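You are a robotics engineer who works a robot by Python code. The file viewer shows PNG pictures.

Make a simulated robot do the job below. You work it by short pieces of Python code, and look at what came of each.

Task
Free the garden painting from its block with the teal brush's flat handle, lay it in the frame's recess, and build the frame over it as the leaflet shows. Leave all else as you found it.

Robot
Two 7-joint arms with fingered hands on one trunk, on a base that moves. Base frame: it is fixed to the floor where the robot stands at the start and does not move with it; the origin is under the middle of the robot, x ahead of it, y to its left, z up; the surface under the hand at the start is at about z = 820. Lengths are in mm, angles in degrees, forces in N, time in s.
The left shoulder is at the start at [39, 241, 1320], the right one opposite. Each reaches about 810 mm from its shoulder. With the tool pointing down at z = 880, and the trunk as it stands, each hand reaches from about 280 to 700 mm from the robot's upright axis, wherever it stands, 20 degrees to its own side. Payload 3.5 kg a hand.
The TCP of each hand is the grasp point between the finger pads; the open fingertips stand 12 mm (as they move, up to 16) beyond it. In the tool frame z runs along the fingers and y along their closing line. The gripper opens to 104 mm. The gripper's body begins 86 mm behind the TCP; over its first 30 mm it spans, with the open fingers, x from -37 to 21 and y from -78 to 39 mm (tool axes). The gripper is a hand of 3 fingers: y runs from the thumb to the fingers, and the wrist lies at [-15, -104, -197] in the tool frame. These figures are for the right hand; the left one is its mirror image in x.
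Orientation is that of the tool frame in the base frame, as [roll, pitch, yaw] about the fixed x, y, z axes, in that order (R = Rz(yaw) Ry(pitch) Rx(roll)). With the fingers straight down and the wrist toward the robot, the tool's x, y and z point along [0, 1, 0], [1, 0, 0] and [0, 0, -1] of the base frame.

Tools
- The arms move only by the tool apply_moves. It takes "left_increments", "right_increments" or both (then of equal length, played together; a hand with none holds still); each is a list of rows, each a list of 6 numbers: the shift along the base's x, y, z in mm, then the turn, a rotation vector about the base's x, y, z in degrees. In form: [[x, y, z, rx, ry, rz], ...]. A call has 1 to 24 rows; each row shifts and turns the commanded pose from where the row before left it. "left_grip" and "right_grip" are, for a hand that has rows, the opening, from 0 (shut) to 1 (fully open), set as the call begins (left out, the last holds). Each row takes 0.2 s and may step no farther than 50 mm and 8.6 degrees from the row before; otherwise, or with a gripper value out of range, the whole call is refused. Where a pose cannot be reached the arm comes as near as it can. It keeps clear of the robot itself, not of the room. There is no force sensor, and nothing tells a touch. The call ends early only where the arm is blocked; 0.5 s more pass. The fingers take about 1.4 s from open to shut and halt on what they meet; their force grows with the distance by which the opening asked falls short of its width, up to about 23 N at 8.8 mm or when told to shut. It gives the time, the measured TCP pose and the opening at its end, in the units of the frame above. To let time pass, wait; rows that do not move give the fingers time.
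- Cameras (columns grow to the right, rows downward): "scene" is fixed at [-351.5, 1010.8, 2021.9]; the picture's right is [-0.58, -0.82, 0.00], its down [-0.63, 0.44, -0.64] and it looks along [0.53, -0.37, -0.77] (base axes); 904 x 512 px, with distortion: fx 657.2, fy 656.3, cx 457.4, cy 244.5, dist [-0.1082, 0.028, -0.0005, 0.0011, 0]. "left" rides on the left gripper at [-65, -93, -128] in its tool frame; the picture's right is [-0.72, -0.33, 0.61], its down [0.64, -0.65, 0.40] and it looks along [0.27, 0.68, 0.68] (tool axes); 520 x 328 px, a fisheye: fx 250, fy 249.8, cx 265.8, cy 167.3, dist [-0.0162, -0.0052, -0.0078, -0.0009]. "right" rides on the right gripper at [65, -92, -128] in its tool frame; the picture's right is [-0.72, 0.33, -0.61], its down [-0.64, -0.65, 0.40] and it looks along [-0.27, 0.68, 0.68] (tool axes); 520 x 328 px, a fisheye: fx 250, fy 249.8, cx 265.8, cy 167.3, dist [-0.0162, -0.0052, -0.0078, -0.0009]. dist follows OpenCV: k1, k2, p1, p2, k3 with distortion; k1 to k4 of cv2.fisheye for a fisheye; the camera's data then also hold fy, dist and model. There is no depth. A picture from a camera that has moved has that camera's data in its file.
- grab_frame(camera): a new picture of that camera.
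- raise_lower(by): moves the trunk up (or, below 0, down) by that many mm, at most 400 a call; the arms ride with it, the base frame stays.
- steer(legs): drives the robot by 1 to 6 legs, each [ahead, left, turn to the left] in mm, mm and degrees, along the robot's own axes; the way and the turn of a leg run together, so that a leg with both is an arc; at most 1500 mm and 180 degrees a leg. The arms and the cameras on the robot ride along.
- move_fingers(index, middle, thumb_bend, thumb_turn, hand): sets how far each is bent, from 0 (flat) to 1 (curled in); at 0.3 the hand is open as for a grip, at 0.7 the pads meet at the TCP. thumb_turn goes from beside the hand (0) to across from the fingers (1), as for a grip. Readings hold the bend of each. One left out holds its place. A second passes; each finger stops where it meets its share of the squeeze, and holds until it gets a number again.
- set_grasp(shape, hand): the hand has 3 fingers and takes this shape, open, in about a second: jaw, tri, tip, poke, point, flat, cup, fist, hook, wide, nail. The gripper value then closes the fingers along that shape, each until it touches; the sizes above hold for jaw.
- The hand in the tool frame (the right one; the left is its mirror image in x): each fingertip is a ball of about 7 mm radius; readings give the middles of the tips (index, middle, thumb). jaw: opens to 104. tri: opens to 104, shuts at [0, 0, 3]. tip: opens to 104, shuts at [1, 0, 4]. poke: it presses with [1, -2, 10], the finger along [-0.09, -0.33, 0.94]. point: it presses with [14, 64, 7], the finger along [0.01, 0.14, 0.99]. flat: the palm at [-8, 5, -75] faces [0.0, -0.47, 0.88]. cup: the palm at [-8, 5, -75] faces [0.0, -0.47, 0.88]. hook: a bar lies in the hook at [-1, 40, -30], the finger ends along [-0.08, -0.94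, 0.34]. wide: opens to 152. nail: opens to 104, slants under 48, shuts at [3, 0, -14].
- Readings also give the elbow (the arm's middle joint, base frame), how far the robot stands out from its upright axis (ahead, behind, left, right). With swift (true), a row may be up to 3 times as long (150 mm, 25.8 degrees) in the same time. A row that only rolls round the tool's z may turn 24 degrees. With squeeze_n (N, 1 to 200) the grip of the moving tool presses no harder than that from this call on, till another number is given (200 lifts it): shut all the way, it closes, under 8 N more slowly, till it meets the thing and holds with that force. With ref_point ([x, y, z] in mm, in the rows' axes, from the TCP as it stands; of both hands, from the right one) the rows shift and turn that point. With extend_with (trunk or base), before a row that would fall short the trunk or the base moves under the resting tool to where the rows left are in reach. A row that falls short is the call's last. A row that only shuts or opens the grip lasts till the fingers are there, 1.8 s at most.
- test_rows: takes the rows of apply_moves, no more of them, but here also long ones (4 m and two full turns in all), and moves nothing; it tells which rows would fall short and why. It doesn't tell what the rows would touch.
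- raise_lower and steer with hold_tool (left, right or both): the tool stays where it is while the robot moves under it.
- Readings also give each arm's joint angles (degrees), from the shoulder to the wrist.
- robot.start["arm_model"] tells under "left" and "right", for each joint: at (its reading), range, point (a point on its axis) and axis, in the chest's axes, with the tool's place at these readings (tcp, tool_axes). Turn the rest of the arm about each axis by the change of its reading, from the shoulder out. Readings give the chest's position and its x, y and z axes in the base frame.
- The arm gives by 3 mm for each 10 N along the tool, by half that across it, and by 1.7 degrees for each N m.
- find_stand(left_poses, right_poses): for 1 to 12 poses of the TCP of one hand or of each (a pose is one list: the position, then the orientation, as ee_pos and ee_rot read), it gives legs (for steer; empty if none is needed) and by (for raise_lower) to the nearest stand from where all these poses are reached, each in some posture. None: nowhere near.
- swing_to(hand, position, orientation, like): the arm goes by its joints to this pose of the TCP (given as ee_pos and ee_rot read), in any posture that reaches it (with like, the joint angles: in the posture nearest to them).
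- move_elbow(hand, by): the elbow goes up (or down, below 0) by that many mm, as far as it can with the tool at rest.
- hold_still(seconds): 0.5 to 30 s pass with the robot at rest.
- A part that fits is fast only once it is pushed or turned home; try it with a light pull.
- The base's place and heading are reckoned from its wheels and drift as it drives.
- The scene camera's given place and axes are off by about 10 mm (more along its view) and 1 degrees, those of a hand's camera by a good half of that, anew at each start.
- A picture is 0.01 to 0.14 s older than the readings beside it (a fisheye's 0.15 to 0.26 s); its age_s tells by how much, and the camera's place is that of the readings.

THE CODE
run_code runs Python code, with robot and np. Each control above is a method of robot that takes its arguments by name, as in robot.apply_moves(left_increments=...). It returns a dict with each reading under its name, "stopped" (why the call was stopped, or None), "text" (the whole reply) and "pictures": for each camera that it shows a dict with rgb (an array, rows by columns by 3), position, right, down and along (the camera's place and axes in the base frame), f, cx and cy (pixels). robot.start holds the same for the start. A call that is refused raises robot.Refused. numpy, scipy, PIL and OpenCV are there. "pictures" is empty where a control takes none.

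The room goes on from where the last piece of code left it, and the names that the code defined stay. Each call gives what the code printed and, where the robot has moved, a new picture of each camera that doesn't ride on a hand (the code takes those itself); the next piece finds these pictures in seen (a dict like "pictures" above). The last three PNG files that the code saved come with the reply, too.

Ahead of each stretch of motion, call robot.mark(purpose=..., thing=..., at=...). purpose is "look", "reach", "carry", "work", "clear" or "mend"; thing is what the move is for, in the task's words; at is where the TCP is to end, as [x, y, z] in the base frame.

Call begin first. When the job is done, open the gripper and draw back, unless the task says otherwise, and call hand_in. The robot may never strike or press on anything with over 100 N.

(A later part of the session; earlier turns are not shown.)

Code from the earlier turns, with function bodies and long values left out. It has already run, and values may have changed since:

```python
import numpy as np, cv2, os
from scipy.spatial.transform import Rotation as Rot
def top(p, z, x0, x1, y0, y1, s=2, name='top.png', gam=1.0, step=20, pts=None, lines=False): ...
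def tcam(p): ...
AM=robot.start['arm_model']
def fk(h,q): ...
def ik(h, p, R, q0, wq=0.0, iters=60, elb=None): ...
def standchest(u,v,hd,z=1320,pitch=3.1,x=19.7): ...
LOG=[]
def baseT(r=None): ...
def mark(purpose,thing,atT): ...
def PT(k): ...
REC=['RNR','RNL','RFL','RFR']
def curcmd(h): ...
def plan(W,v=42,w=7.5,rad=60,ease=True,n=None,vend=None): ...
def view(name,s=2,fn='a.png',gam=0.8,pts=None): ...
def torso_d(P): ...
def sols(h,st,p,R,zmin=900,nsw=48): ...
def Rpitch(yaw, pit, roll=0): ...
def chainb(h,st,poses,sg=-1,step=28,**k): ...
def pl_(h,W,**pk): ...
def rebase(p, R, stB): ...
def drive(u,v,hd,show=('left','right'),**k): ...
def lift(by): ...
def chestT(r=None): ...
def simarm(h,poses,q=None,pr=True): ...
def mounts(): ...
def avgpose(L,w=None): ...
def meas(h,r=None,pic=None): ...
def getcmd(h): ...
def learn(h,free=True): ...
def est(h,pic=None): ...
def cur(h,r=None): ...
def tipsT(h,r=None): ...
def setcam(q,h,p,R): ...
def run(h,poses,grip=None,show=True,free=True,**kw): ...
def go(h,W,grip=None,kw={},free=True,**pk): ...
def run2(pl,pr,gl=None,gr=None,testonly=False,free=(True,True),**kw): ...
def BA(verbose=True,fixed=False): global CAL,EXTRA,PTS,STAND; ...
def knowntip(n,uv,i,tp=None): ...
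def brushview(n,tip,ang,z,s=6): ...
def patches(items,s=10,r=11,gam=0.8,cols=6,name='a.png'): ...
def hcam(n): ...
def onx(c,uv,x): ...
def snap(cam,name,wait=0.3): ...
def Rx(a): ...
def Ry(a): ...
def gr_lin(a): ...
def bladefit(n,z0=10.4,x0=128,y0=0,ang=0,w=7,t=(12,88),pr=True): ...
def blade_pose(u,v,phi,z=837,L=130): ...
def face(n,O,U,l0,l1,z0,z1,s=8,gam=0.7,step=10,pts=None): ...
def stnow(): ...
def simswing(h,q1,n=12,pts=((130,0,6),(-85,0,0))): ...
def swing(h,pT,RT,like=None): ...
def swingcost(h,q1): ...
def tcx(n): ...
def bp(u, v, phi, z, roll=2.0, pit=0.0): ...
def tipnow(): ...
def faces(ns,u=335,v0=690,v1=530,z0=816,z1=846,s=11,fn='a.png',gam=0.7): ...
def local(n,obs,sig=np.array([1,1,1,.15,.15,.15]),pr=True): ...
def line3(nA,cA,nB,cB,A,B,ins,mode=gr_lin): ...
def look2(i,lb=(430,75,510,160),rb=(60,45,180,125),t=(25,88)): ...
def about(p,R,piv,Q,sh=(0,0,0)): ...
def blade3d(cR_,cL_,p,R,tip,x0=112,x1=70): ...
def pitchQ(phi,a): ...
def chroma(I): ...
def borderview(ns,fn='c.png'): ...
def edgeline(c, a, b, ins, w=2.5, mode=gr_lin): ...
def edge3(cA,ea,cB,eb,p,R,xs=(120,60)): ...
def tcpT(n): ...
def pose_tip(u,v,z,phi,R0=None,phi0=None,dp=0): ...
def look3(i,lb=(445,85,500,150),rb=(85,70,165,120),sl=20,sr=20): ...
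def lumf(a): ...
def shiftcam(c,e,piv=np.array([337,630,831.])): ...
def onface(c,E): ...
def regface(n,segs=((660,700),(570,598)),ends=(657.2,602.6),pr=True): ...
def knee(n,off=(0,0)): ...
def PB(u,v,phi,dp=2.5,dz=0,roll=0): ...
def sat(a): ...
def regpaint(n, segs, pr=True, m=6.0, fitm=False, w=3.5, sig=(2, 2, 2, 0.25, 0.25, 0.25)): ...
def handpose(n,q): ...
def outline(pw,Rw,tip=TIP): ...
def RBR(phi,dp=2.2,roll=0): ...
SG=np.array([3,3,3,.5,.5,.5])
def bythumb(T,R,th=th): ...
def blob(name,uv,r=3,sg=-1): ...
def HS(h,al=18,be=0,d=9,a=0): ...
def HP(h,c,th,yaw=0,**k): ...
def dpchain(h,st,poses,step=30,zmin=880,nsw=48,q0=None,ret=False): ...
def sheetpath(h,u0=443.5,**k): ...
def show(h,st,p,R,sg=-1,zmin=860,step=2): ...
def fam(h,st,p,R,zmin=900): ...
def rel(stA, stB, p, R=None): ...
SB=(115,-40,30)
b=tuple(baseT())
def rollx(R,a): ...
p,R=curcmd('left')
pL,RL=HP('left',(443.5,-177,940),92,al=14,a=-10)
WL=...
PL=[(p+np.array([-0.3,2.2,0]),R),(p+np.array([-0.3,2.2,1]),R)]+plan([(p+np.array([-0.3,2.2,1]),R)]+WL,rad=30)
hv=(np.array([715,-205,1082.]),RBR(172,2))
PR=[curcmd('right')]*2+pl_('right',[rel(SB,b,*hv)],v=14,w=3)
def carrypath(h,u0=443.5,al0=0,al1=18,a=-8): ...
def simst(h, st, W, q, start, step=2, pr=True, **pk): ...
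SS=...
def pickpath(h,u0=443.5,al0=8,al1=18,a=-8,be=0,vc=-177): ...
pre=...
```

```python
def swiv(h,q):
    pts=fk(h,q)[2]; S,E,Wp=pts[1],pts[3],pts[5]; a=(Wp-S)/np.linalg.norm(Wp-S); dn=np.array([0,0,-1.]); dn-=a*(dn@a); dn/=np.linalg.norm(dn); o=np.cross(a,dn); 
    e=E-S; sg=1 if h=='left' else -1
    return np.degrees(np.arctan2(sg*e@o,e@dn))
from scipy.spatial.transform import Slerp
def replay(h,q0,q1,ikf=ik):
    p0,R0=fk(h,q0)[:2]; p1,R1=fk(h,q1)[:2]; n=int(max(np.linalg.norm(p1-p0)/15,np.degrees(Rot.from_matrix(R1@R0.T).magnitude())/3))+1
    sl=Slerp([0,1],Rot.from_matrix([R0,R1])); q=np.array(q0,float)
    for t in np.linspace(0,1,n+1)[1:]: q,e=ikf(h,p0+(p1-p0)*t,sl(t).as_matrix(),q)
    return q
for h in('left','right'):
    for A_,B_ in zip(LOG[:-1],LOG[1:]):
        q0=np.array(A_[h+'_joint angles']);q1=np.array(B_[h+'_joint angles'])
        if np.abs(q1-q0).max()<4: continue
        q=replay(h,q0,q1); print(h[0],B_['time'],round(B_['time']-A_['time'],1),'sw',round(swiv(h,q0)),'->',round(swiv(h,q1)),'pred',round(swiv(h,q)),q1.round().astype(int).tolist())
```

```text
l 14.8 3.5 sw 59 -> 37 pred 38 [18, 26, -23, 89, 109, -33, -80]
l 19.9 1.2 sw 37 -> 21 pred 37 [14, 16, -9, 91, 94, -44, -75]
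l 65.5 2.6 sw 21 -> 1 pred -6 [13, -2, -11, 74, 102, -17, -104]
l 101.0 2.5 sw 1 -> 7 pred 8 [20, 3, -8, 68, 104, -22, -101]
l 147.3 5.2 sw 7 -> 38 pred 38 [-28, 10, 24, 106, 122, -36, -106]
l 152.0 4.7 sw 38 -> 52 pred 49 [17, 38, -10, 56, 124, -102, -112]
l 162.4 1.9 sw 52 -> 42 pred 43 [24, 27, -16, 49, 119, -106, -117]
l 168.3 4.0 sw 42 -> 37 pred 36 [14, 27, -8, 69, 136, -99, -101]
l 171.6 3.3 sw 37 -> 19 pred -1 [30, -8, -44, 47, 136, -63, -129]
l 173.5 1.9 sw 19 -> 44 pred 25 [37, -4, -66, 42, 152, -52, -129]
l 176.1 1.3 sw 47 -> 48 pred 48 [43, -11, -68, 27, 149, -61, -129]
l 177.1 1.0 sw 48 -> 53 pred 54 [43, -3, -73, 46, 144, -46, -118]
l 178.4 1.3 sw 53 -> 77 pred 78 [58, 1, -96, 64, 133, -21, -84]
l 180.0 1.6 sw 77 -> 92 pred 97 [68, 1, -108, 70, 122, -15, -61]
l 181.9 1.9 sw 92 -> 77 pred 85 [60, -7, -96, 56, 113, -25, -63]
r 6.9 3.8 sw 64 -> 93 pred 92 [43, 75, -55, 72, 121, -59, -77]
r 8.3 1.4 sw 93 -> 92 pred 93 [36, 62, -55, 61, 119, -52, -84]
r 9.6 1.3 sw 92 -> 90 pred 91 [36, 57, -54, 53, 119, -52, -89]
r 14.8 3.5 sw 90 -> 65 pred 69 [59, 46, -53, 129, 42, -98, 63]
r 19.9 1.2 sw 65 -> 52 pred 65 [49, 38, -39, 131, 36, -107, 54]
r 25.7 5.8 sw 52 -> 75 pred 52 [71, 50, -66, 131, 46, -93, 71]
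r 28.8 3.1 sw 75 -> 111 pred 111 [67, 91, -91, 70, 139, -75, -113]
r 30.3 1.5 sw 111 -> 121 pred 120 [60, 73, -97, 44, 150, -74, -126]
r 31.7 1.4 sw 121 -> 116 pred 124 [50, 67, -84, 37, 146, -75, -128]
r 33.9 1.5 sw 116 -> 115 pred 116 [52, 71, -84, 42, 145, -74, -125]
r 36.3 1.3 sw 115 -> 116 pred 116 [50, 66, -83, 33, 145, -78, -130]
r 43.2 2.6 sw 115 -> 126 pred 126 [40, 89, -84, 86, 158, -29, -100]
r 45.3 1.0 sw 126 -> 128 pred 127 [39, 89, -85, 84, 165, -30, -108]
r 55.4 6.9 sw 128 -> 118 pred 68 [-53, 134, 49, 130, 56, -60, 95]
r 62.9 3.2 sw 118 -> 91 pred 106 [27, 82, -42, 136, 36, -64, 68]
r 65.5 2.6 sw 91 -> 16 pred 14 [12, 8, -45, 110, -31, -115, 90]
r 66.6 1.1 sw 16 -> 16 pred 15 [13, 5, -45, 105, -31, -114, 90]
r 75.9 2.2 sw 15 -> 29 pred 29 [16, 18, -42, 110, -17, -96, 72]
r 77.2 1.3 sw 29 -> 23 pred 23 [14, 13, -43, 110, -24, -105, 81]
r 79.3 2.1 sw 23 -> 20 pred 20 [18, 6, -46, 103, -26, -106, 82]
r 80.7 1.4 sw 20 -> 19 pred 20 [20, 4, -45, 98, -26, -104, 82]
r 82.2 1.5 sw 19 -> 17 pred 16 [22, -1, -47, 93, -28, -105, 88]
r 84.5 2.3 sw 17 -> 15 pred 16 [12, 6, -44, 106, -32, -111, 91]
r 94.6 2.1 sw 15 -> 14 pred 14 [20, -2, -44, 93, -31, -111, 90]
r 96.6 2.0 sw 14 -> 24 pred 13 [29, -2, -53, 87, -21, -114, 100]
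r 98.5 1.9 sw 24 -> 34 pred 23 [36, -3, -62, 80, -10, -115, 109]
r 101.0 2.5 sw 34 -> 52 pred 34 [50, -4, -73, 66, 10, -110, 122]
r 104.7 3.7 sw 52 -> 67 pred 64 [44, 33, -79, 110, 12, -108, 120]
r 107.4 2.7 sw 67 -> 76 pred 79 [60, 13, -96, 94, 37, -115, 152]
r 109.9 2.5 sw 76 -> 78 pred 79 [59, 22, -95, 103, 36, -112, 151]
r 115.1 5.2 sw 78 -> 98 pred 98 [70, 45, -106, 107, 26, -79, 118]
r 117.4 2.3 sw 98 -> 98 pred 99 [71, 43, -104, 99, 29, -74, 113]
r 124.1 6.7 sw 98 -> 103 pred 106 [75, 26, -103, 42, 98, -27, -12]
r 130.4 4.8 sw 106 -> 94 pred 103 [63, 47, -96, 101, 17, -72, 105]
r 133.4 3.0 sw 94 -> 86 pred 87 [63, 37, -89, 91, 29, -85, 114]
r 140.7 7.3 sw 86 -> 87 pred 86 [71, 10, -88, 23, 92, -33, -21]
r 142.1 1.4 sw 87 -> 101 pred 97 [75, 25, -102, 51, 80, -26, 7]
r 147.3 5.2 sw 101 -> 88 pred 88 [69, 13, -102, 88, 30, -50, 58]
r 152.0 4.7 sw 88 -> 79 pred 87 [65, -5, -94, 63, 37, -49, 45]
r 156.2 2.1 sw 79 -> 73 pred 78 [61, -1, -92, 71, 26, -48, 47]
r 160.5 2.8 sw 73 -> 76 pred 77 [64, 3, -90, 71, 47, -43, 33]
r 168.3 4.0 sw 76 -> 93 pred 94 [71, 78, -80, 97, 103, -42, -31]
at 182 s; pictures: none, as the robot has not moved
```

```python
def simfrom(h,st,W,sw0,step=2,pr=True,sg=-1,**pk):
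    cp,cR=standchest(*st); Q,E=sols(h,st,*W[0],zmin=860,nsw=120); k=(Q[:,5]*sg>0)&(Q[:,1]<90)&(np.abs(Q[:,2])<140); Q=Q[k]
    S=np.array([swiv(h,q) for q in Q]); q=Q[np.abs(S-sw0).argmin()]
    P=[W[0]]+plan(W,**pk); lo,hi=np.array(AM[h]['range']).T; M=[];rows=[]
    for p,R in P:
        q0=q; q,e=ik(h,cR.T@(p-cp),cR.T@R,q); pts=fk(h,q)[2]
        td=min(torso_d(pts[3]*(1-t)+pts[5]*t) for t in(0,.33,.66,1)); M.append((np.minimum(q-lo,hi-q).min(),abs(q[5]),td,-np.abs(q-q0).max(),-e)); pts=pts@cR.T+cp
        rows.append(f"   {p.round(0)} {q.round(0).astype(int).tolist()} sw {swiv(h,q):.0f} td {td:.0f} e {e:.1f} elb {pts[3].round(0)} wr {pts[5].round(0)}")
    if pr: print('\n'.join(rows[::step]+rows[-1:]))
    return np.array(M).min(0).round(0)
for SS in ((-20,-30,0),(-40,-70,0)):
  st=(*SS,1274.6,4.56,30)
  for h in('left','right'):
    for al0 in (0,10):
      for sw in (-15,0,15,30):
        print(SS,h,al0,sw,simfrom(h,st,carrypath(h,al0=al0),sw,pr=False,rad=25),simfrom(h,st,carrypath(h,u0=521,al0=al0),sw,pr=False,rad=25))
```

```text
(-20, -30, 0) left 0 -15 [ 20.  37.  62. -19.  -0.] [ 10.  52.  42. -18.  -0.]
(-20, -30, 0) left 0 0 [ 20.  37.  62. -19.  -0.] [ 19.  37.  85. -22.  -0.]
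(-20, -30, 0) left 0 15 [ 24.  11. 105. -33.  -0.] [ 24.   8. 113. -35.  -0.]
(-20, -30, 0) left 0 30 [  1.   1. 140. -22.  -0.] [  1.   1. 142. -23.  -0.]
(-20, -30, 0) left 10 -15 [ 17.  20.  59. -27.  -0.] [ 18.  24.  59. -34.  -0.]
(-20, -30, 0) left 10 0 [ 18.  15.  67. -29.  -0.] [ 19.  20.  66. -39.  -0.]
(-20, -30, 0) left 10 15 [  1.   1.  97. -37.  -0.] [  1.   0. 101. -33.  -0.]
(-20, -30, 0) left 10 30 [  1.   0. 121. -37.  -0.] [  1.   0. 136. -33.  -0.]
(-20, -30, 0) right 0 -15 [  1.  83. -39. -14.  -0.] [  1.  83. -39. -19.  -0.]
(-20, -30, 0) right 0 0 [  1.  80. -29. -14.  -0.] [  4.  69.  15. -19.  -0.]
(-20, -30, 0) right 0 15 [  8.  61.  43. -14.  -0.] [ 13.  50.  72. -19.  -0.]
(-20, -30, 0) right 0 30 [ 18.  36.  95. -22.  -0.] [ 20.  18. 115. -33.  -0.]
(-20, -30, 0) right 10 -15 [  1.  83. -40. -14.  -0.] [  1.  79. -40. -16.  -0.]
(-20, -30, 0) right 10 0 [  1.  72. -31. -14.  -0.] [  3.  62.   6. -16.  -0.]
(-20, -30, 0) right 10 15 [  8.  53.  37. -15.  -0.] [ 13.  38.  71. -18.  -0.]
(-20, -30, 0) right 10 30 [ 16.  25.  87. -29.  -0.] [  1.   5. 178. -37. -10.]
(-40, -70, 0) left 0 -15 [  9.  49.  62. -23.  -1.] [  9.  57.  63. -23.  -1.]
(-40, -70, 0) left 0 0 [  9.  46.  70. -23.  -1.] [  9.  43. 108. -23.  -1.]
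(-40, -70, 0) left 0 15 [  9.  24. 111. -23.  -1.] [  9.  15. 132. -23.  -1.]
(-40, -70, 0) left 0 30 [  9.   1. 151. -23.  -1.] [  9.   2. 157. -23.  -1.]
(-40, -70, 0) left 10 -15 [  9.  30.  64. -24.  -1.] [  9.  42.  56. -23.  -1.]
(-40, -70, 0) left 10 0 [  9.  26.  73. -27.  -1.] [  9.  23.  87. -31.  -1.]
(-40, -70, 0) left 10 15 [  1.   3. 117. -27.  -1.] [  1.   1. 119. -27.  -1.]
(-40, -70, 0) left 10 30 [  1.   3. 146. -27.  -1.] [  1.   1. 151. -27.  -1.]
(-40, -70, 0) right 0 -15 [  1.  74. -39. -16.  -0.] [  1.  74. -39. -19.  -0.]
(-40, -70, 0) right 0 0 [  1.  73. -23. -16.  -0.] [  1.  65.   4. -19.  -0.]
(-40, -70, 0) right 0 15 [  4.  53.  45. -16.  -0.] [  7.  42.  75. -19.  -0.]
(-40, -70, 0) right 0 30 [ 11.  28.  96. -24.  -0.] [ 14.  14. 110. -43.  -0.]
(-40, -70, 0) right 10 -15 [  1.  74. -41. -16.  -0.] [  1.  72. -40. -16.  -0.]
(-40, -70, 0) right 10 0 [  1.  65. -31. -16.  -0.] [  1.  54.   5. -17.  -0.]
(-40, -70, 0) right 10 15 [  2.  45.  34. -17.  -0.] [  7.  30.  67. -22.  -0.]
(-40, -70, 0) right 10 30 [  8.  13.  83. -34.  -0.] [  1.   0. 180. -39.  -8.]
at 182 s; pictures: none, as the robot has not moved
```

```python
for h,ts in (('left',(65.5,171.6,173.5,174.8,176.1)),('right',(65.5,82.2,94.6,96.6,98.5,101.0))):
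    for L in LOG:
        if L['time'] in ts:
            q=np.array(L[h+'_joint angles']); pts=fk(h,q)[2]; print(h,L['time'],q.round(),'elb',pts[3].round(),'wr',pts[5].round(),'td',[round(float(torso_d(pts[3]*(1-t)+pts[5]*t))) for t in(0,.33,.66,1)],round(float(torso_d(pts[3]*.6+pts[1]*.4))))
st=(-20,-30,0,1274.6,4.56,30)
print(simfrom('left',st,carrypath('left'),0,rad=25))
print(simfrom('right',st,carrypath('right'),24,rad=25))
```

```text
left 65.5 [  13.   -2.  -11.   74.  102.  -17. -104.] elb [ 117.  225. -287.] wr [ 388.  171. -327.] td [69, 108, 178, 261] 67
left 171.6 [  30.   -8.  -44.   47.  136.  -63. -129.] elb [ 185.  177. -246.] wr [ 395.   18. -343.] td [74, 121, 189, 260] 48
left 173.5 [  37.   -4.  -66.   42.  152.  -52. -129.] elb [ 210.  194. -231.] wr [ 393.   28. -363.] td [104, 139, 196, 259] 64
left 174.8 [  40.   -6.  -69.   38.  149.  -52. -127.] elb [ 219.  184. -222.] wr [ 403.   22. -356.] td [106, 147, 205, 268] 62
left 176.1 [  43.  -11.  -68.   27.  149.  -61. -129.] elb [ 227.  158. -206.] wr [ 417.   19. -356.] td [102, 155, 217, 282] 52
right 65.5 [  12.    8.  -45.  110.  -31. -115.   90.] elb [ 100. -260. -292.] wr [ 279.  -61. -210.] td [98, 65, 86, 144] 87
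right 82.2 [  22.   -1.  -47.   93.  -28. -105.   88.] elb [ 150. -215. -272.] wr [ 333.  -12. -212.] td [76, 84, 136, 198] 64
right 94.6 [  20.   -2.  -44.   93.  -31. -111.   90.] elb [ 144. -209. -275.] wr [ 336.  -16. -211.] td [67, 80, 136, 201] 59
right 96.6 [  29.   -2.  -53.   87.  -21. -114.  100.] elb [ 179. -209. -256.] wr [ 344.   13. -210.] td [89, 102, 153, 209] 65
right 98.5 [  36.   -3.  -62.   80.  -10. -115.  109.] elb [ 208. -198. -234.] wr [ 349.   43. -210.] td [105, 121, 166, 214] 66
right 101.0 [  50.   -4.  -73.   66.   10. -110.  122.] elb [ 256. -193. -184.] wr [ 397.   47. -206.] td [143, 168, 214, 262] 80
   [444. -51. 932.] [7, -2, -10, 81, 97, -43, -12] sw -1 td 62 e 0.1 elb [ 71. 196. 973.] wr [340. 146. 913.]
   [435. -48. 990.] [5, 3, -14, 96, 87, -38, 7] sw 5 td 84 e 0.1 elb [ 60. 219. 972.] wr [331. 150. 972.]
   [392.  -5. 998.] [-5, 11, -13, 114, 70, -40, 40] sw 13 td 108 e 0.0 elb [ 10. 263. 975.] wr [ 278.  188. 1008.]
   [388.  57. 991.] [-7, 17, -5, 119, 67, -50, 59] sw 22 td 148 e 0.0 elb [  3. 298. 984.] wr [ 273.  245. 1032.]
   [385. 120. 985.] [-7, 25, 3, 120, 70, -61, 74] sw 31 td 193 e 0.0 elb [   5.  338. 1000.] wr [ 276.  301. 1058.]
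   [385. 182. 975.] [-4, 33, 8, 116, 75, -71, 83] sw 39 td 240 e 0.0 elb [  20.  379. 1021.] wr [ 292.  357. 1080.]
   [391. 244. 958.] [2, 41, 8, 105, 80, -81, 88] sw 45 td 276 e 0.0 elb [  47.  411. 1046.] wr [ 323.  411. 1091.]
   [407. 304. 928.] [14, 46, 0, 86, 82, -91, 86] sw 48 td 292 e 0.1 elb [  93.  426. 1070.] wr [ 370.  463. 1082.]
   [430. 345. 870.] [31, 42, -11, 56, 76, -94, 74] sw 46 td 286 e 0.1 elb [ 155.  409. 1081.] wr [ 414.  501. 1030.]
   [430. 345. 850.] [32, 41, -12, 51, 75, -92, 70] sw 46 td 281 e 0.0 elb [ 162.  402. 1079.] wr [ 414.  501. 1010.]
[ 20.  37.  62. -19.  -0.]
   [ 444. -303.  932.] [13, 22, 13, 62, 115, -76, -16] sw 23 td 199 e 0.2 elb [  99. -391. 1004.] wr [ 340. -500.  913.]
   [ 435. -300.  990.] [7, 24, 15, 80, 114, -71, -3] sw 26 td 207 e 0.1 elb [  70. -402. 1003.] wr [ 331. -497.  972.]
   [ 392. -257.  998.] [-8, 27, 13, 103, 105, -58, 21] sw 36 td 216 e 0.1 elb [   1. -411. 1006.] wr [ 278. -449. 1008.]
   [ 388. -195.  991.] [-9, 30, 1, 115, 86, -47, 51] sw 39 td 216 e 0.2 elb [  -3. -423. 1013.] wr [ 273. -382. 1032.]
   [ 385. -132.  985.] [-4, 29, -10, 123, 61, -52, 84] sw 35 td 186 e 0.1 elb [  19. -411. 1005.] wr [ 276. -314. 1058.]
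   [385. -70. 975.] [5, 20, -19, 123, 45, -68, 106] sw 24 td 144 e 0.1 elb [  57. -365.  986.] wr [ 292. -245. 1080.]
   [391.  -8. 958.] [14, 10, -27, 116, 37, -81, 119] sw 17 td 113 e 0.0 elb [ 103. -309.  982.] wr [ 323. -175. 1091.]
   [407.  52. 928.] [23, -1, -31, 98, 35, -86, 126] sw 12 td 86 e 0.0 elb [ 147. -252.  994.] wr [ 370. -106. 1081.]
   [430.  93. 870.] [30, -8, -32, 73, 36, -79, 123] sw 10 td 80 e 0.0 elb [ 179. -212. 1016.] wr [ 414.  -62. 1030.]
   [430.  93. 850.] [30, -8, -32, 69, 36, -76, 120] sw 10 td 78 e 0.0 elb [ 178. -211. 1015.] wr [ 414.  -62. 1010.]
[ 15.  47.  78. -18.  -0.]
at 182 s; pictures: none, as the robot has not moved
```

```python
p,R=curcmd('left')
PL=[(p+np.array([-0.2,1.2,0]),R),(p+np.array([-0.4,2.4,0]),R),(p+np.array([-0.4,2.4,2]),R)]+plan([(p+np.array([-0.4,2.4,2]),R),(p+np.array([0,4,40]),R),(np.array([445,360,965.]),Rpitch(-85,28,0))],rad=25,v=32)
hv=(np.array([715,-205,1082.]),RBR(172,2)); b=tuple(baseT())
PR=[curcmd('right')]*2+pl_('right',[rel(SB,b,*hv)],v=18,w=3.5)
print(len(PL),len(PR))
mark('clear','garden painting',PL[-1][0])
r=run2(PL,PR)
snap('scene','S83');snap('right','R83');snap('left','L83')
top(tcam('S83'),832,320,560,70,370,s=4,name='a.png',pts=[PT(k) for k in REC])
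view('R83',3,'b.png'); view('L83',3,'c.png')
```

```text
9 10
left t 184.3 [445.1 361.6 965.5] z [ 0.04  -0.47  -0.882] y [ 0.079 -0.878  0.472] w 24.4 elb [ 360.  809. 1148.] q [70, 20, -94, 95, 89, -17, -25]
right t 184.3 [ 484.8   54.1 1082.5] z [ 0.017  0.026 -1.   ] y [0.611 0.791 0.031] w 17.1 elb [ 149.  -44. 1269.] q [78, 86, -71, 92, 118, -66, -52]
   err [array([0.7, 0.6, 1. ]), array([-1.1,  0.1,  1.4])]
at 184 s; pictures: scene, a.png, b.png, c.png
```

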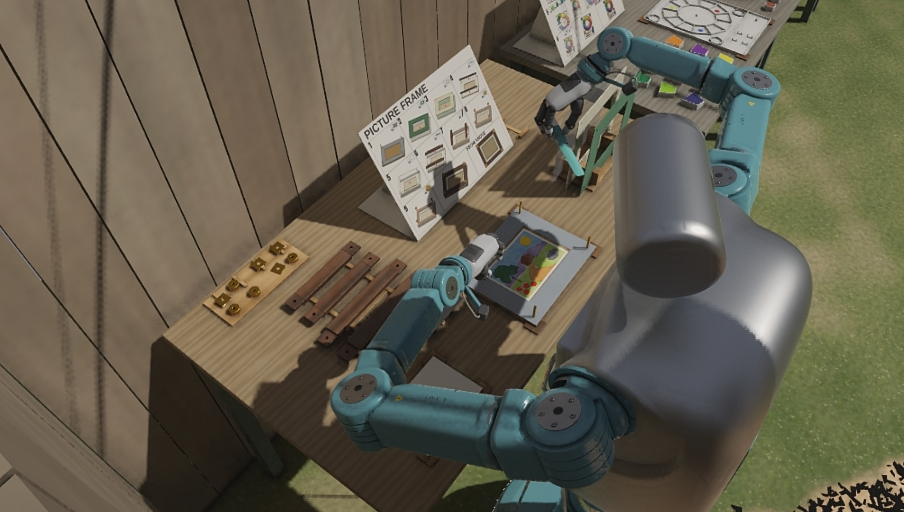

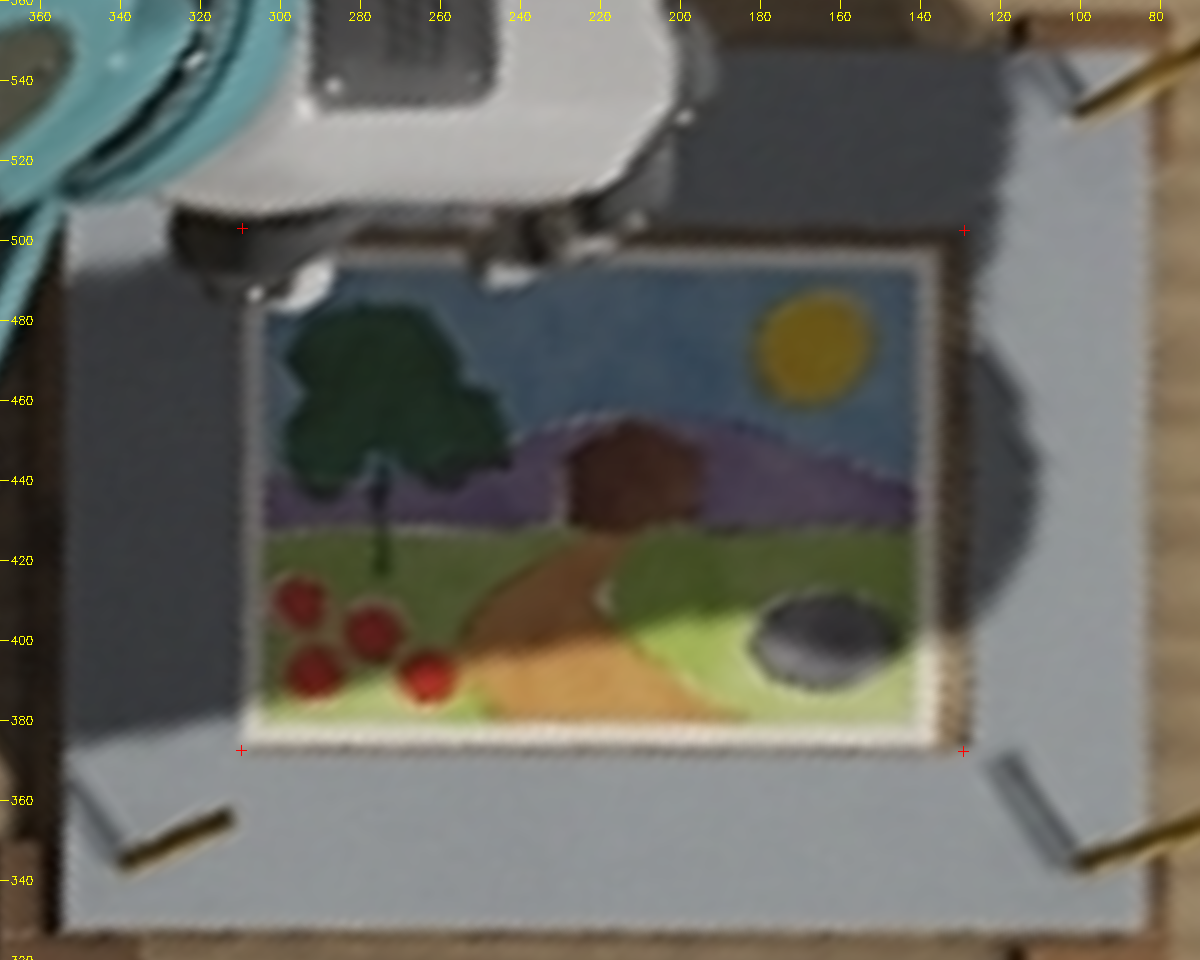

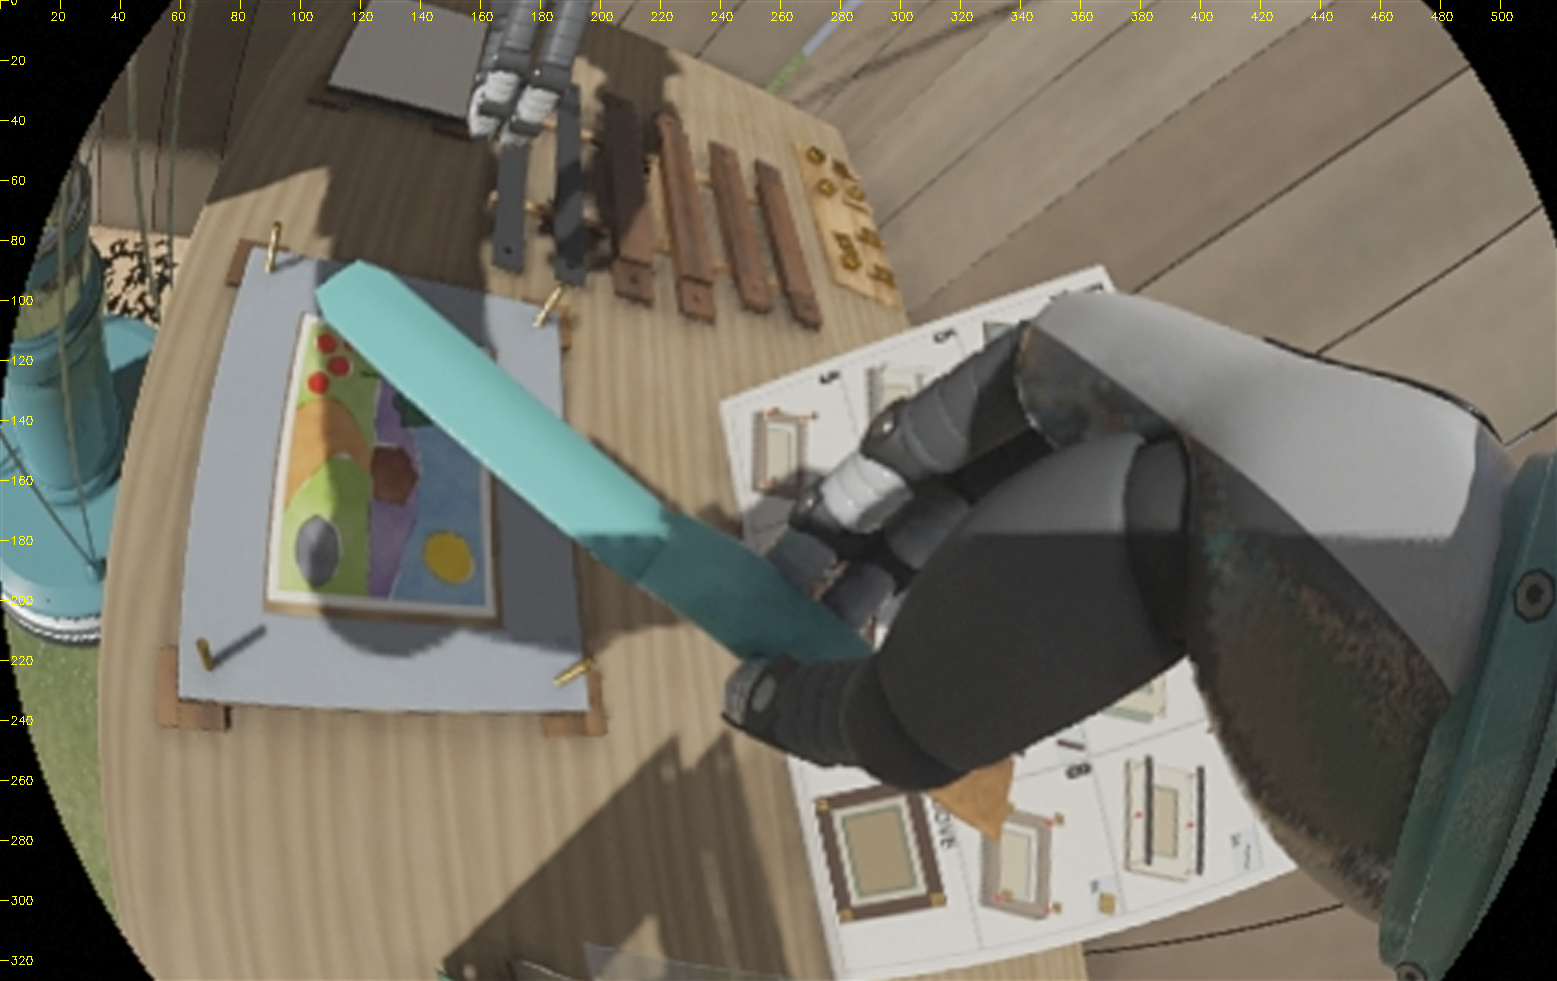

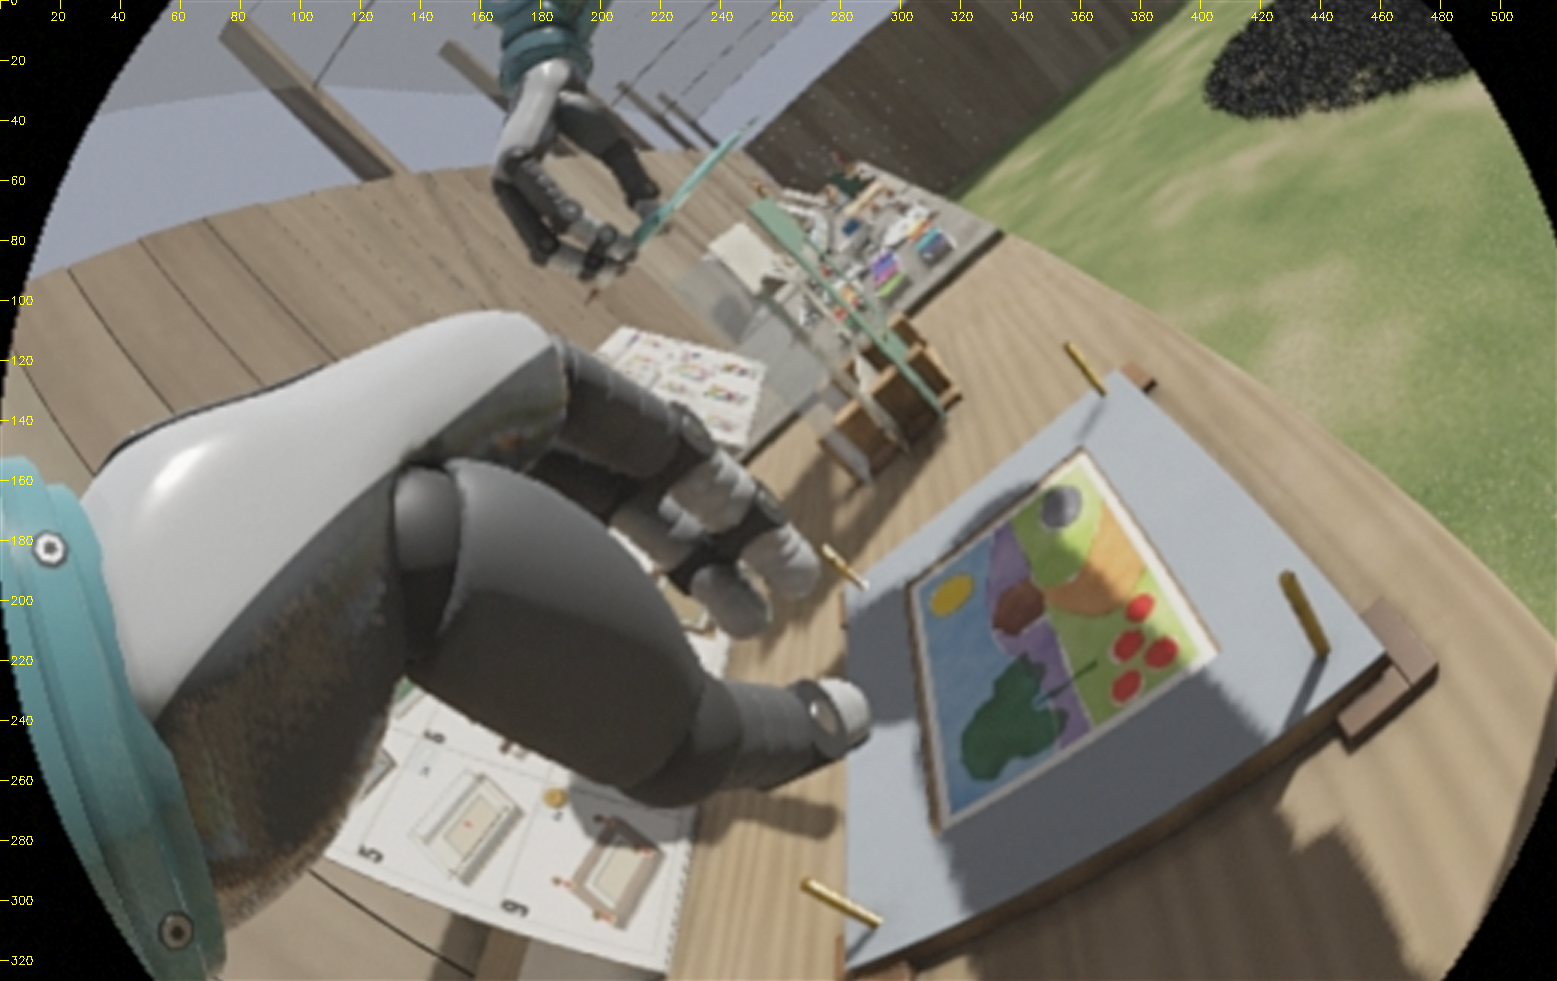

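```python
cR=local('R83',[('RNR',(88,203.3)),('RFR',(166.7,208.7)),('pNLb',(90.3,89.5)),('pFRb',(186,226.7)),('pNRb',(69.5,221.5)),('pFLb',(179,107.7)),('OFR',(196,236)),('ONR',(59.7,232))],SG)
cL=local('L83',[('RNR',(361,149.3)),('RFR',(301.7,195)),('RFL',(312.5,278)),('pNLb',(440.5,216)),('pFLb',(292,307)),('pFRb',(288,194.7)),('ONL',(462,217))],SG)
top(cR,832.7,360,515,120,320,s=8,name='a.png',gam=0.7,step=10,pts=[PT(k) for k in REC])
top(cL,832.7,360,515,120,320,s=8,name='b.png',gam=0.7,step=10,pts=[PT(k) for k in REC])
patches([('R83','NL',(101,105)),('L83','NL',(405,217)),('L83','FL',(314,276)),('L83','FR',(303,195)),('S83','NL',(528,299)),('R83','NR',(89,202))],s=24,r=11,cols=3,gam=0.7,name='c.png')
```

```text
R83 extra [-0.34  0.53 -1.09  0.21 -0.05  0.08] res 0.96
L83 extra [-1.87 -0.53 -0.39  0.12 -0.19 -0.15] res 1.69
at 184 s; pictures: a.png, b.png, c.png
```

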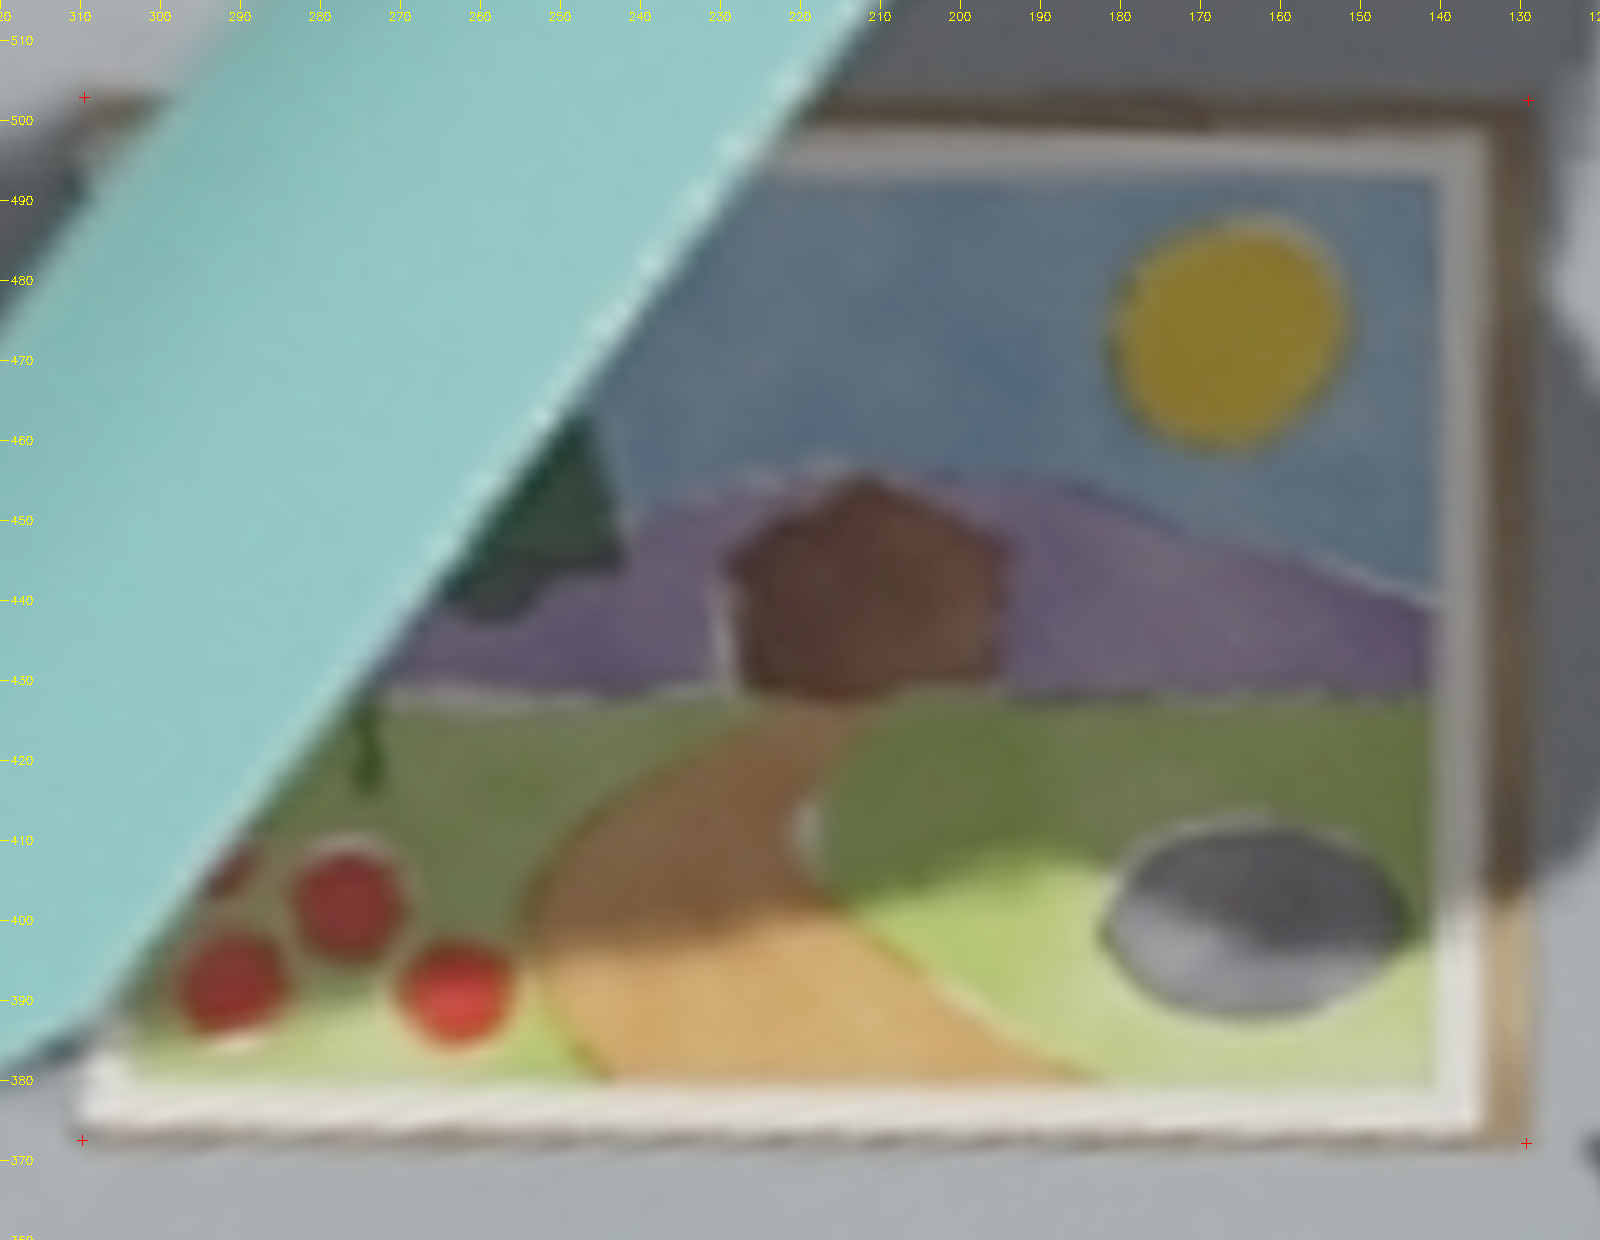

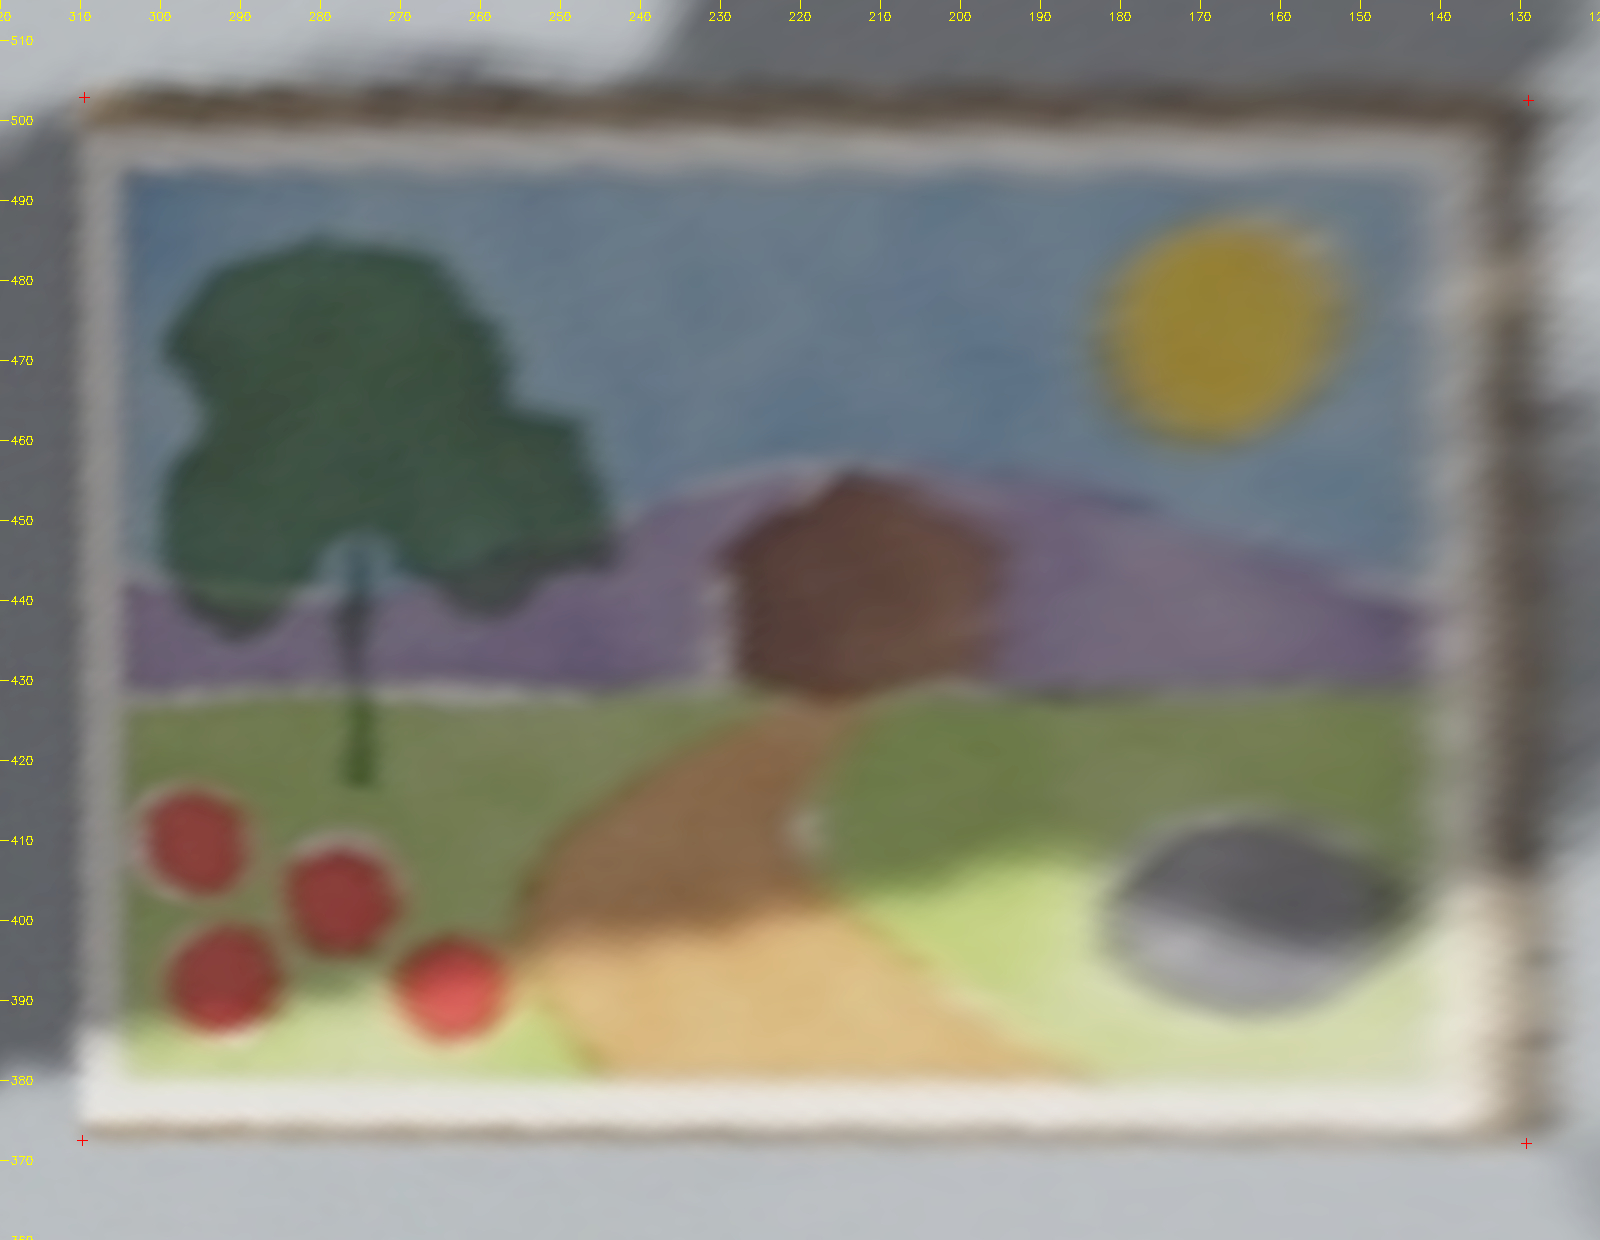

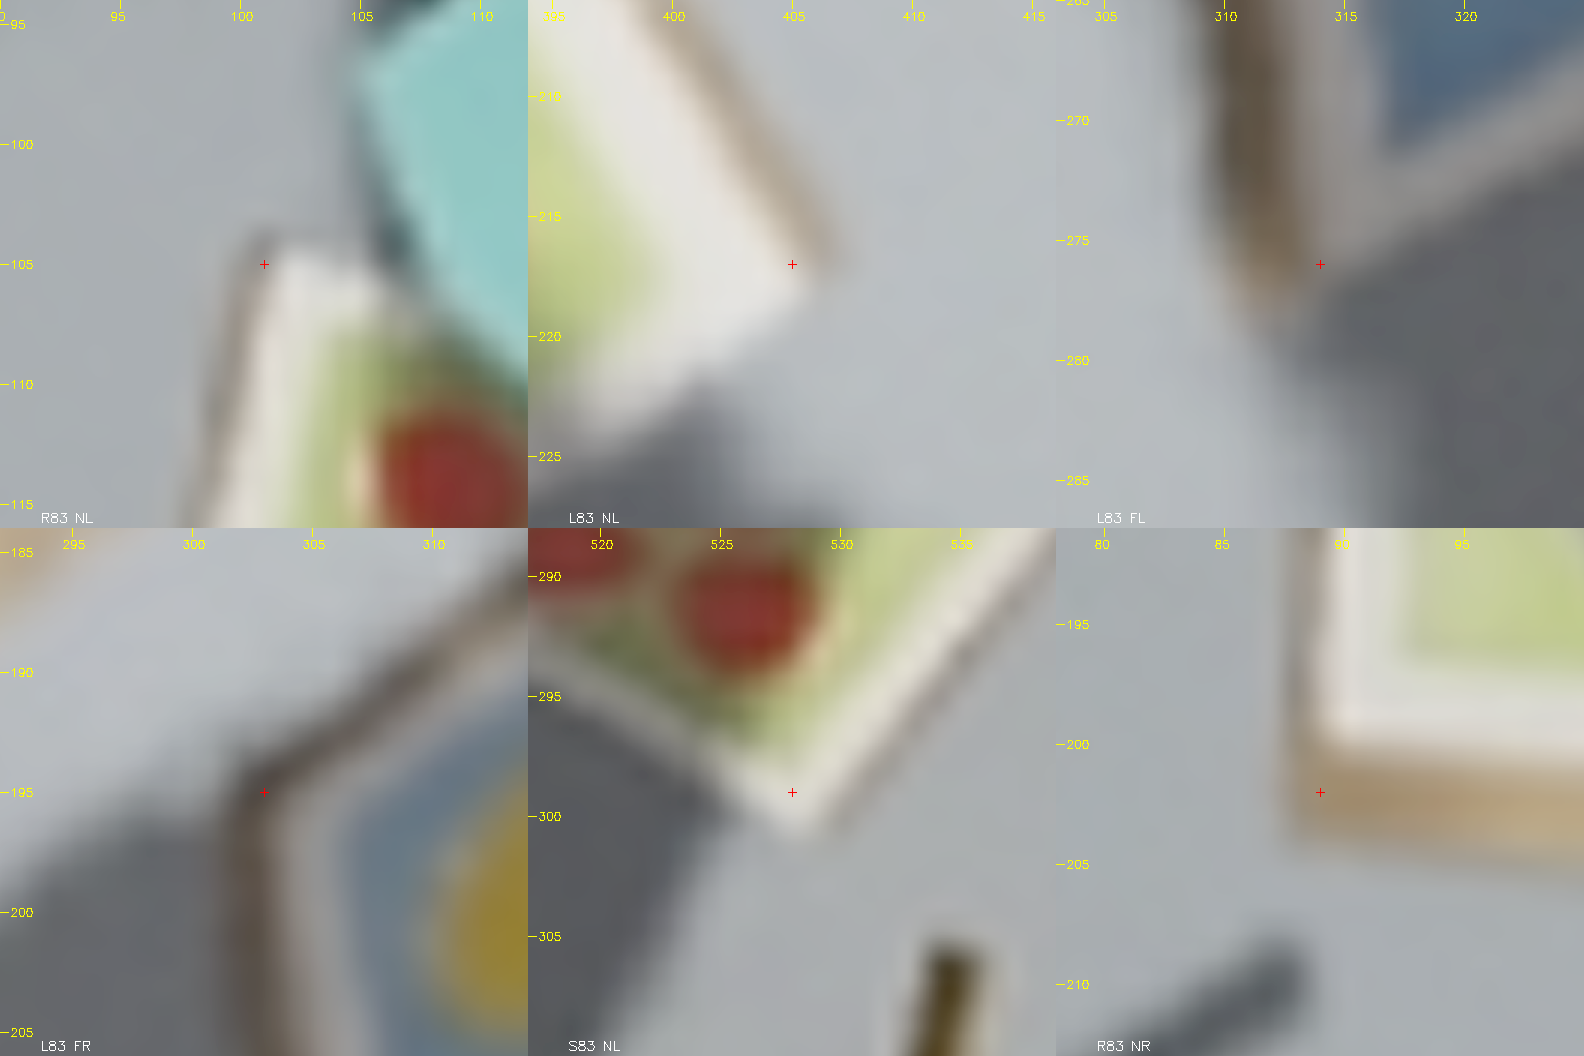

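```python
SS=(-20,-40,0); st=(*SS,1274.6,4.56,30)
trav=HP('left',(425,-177,990),92,al=0,a=-8,d=-95); print(trav[0])
for sw in (5,12,20):
    print(sw,simfrom('left',st,[trav,HP('left',(443.5,-177,940),92,al=0,a=-8,d=-25),HP('left',(443.5,-177,940),92,al=0,a=-8)],sw,step=10,rad=25))
def pick_q(h,st,p,R,sw,sg=-1):
    Q,E=sols(h,st,p,R,zmin=860,nsw=120); Q=Q[(Q[:,5]*sg>0)&(Q[:,1]<90)&(np.abs(Q[:,2])<140)]; S=np.array([swiv(h,q) for q in Q]); return Q[np.abs(S-sw).argmin()]
qL=pick_q('left',st,*trav,11); print(qL)
simswing('left',qL,n=8,pts=((-65,-93,-128),(15,-104,-197)))
print(rel(SS,b,*trav)[0])
```

```text
[425.27919597  53.         982.00487338]
   [425.  53. 982.] [2, 5, 5, 97, 94, -57, 3] sw 6 td 104 e 0.1 elb [ 42. 229. 972.] wr [321. 250. 963.]
   [444. -51. 932.] [6, -7, -2, 81, 91, -50, -11] sw -9 td 40 e 0.0 elb [ 67. 165. 975.] wr [340. 146. 913.]
5 [16. 50. 40. -7. -0.]
   [425.  53. 982.] [1, 9, 0, 97, 98, -52, 2] sw 12 td 124 e 0.1 elb [ 42. 249. 974.] wr [321. 250. 963.]
   [444. -51. 932.] [7, -3, -6, 81, 95, -47, -12] sw -3 td 56 e 0.0 elb [ 69. 181. 973.] wr [340. 146. 913.]
12 [20. 47. 56. -7. -0.]
   [425.  53. 982.] [2, 16, -6, 97, 105, -46, 0] sw 21 td 154 e 0.1 elb [ 43. 279. 981.] wr [321. 250. 963.]
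   [444. -51. 932.] [7, 2, -13, 81, 102, -41, -13] sw 5 td 80 e 0.0 elb [ 73. 204. 973.] wr [340. 146. 913.]
20 [25. 41. 80. -7. -0.]
[  1.3104707    9.20421168   0.4432884   96.8610877   97.97262418 -52.35025932   2.021607  ]
0.0 [444. 363. 965.] [ 0.04 -0.47 -0.88] [[367.0, 499.0, 1034.0], [444.0, 548.0, 1090.0]] elb [ 361.  809. 1149.]
0.14 [ 434.  339. 1001.] [-0.09 -0.59 -0.8 ] [[361.0, 480.0, 1066.0], [442.0, 541.0, 1097.0]] elb [ 341.  802. 1110.]
0.29 [ 438.  336. 1034.] [-0.2  -0.71 -0.68] [[367.0, 480.0, 1093.0], [447.0, 550.0, 1099.0]] elb [ 315.  796. 1074.]
0.43 [ 454.  354. 1056.] [-0.25 -0.81 -0.53] [[382.0, 499.0, 1111.0], [454.0, 575.0, 1092.0]] elb [ 283.  791. 1043.]
0.57 [ 476.  391. 1062.] [-0.26 -0.89 -0.37] [[400.0, 535.0, 1115.0], [458.0, 613.0, 1073.0]] elb [ 246.  788. 1016.]
0.71 [ 494.  445. 1050.] [-0.21 -0.95 -0.22] [[413.0, 586.0, 1103.0], [451.0, 664.0, 1042.0]] elb [203. 786. 995.]
0.86 [ 502.  512. 1022.] [-0.12 -0.99 -0.09] [[413.0, 647.0, 1077.0], [429.0, 722.0, 1003.0]] elb [157. 784. 981.]
1.0 [491. 588. 982.] [ 0. -1. -0.] [[395.0, 716.0, 1044.0], [387.0, 785.0, 964.0]] elb [107. 783. 974.]
[489.82792912 589.55136914 982.00487338]
at 184 s; pictures: none, as the robot has not moved
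```

```python
qL=pick_q('left',st,*trav,17); tp=rel(SS,b,*trav)
mark('reach','green mat',tp[0])
r=swing('left',*tp,like=qL)
mark('carry','teal brush',[744,-167,842])
r=drive(*SB)
snap('scene','S84');snap('right','R84');snap('left','L84')
keys=['lfBR','lfTR','lfBL','lfTL','r_nl','r_nr','r_fl','r_fr','pFRt','pFRb','RFR','RFL','RNR','pNRt','pFLt','OFR']
X=np.array([PT(k) for k in keys])
view('R84',3,'a.png',pts=X); view('L84',3,'b.png',pts=X)
```

```text
left t 187.3 [489.3 590.1 982.3] z [ 0.007 -1.     0.001] y [0.999 0.007 0.038] w 24.4 elb [103. 800. 981.] q [1, 13, -3, 97, 102, -48, 0]
left t 190.8 [447.  268.9 982. ] z [ 0.519 -0.855  0.002] y [0.854 0.518 0.038] w 24.4 elb [  9. 257. 976.] q [1, 13, -3, 97, 102, -48, 1]
right t 190.8 [ 714.9 -195.4 1082.3] z [-0.001  0.029 -1.   ] y [0.123 0.992 0.029] w 16.9 elb [ 482. -453. 1268.] q [78, 86, -71, 92, 118, -66, -52]
leg [-73.4, -538.9, 29.6] base [118.8 -36.6  30.8]
at 191 s; pictures: scene, a.png, b.png
```

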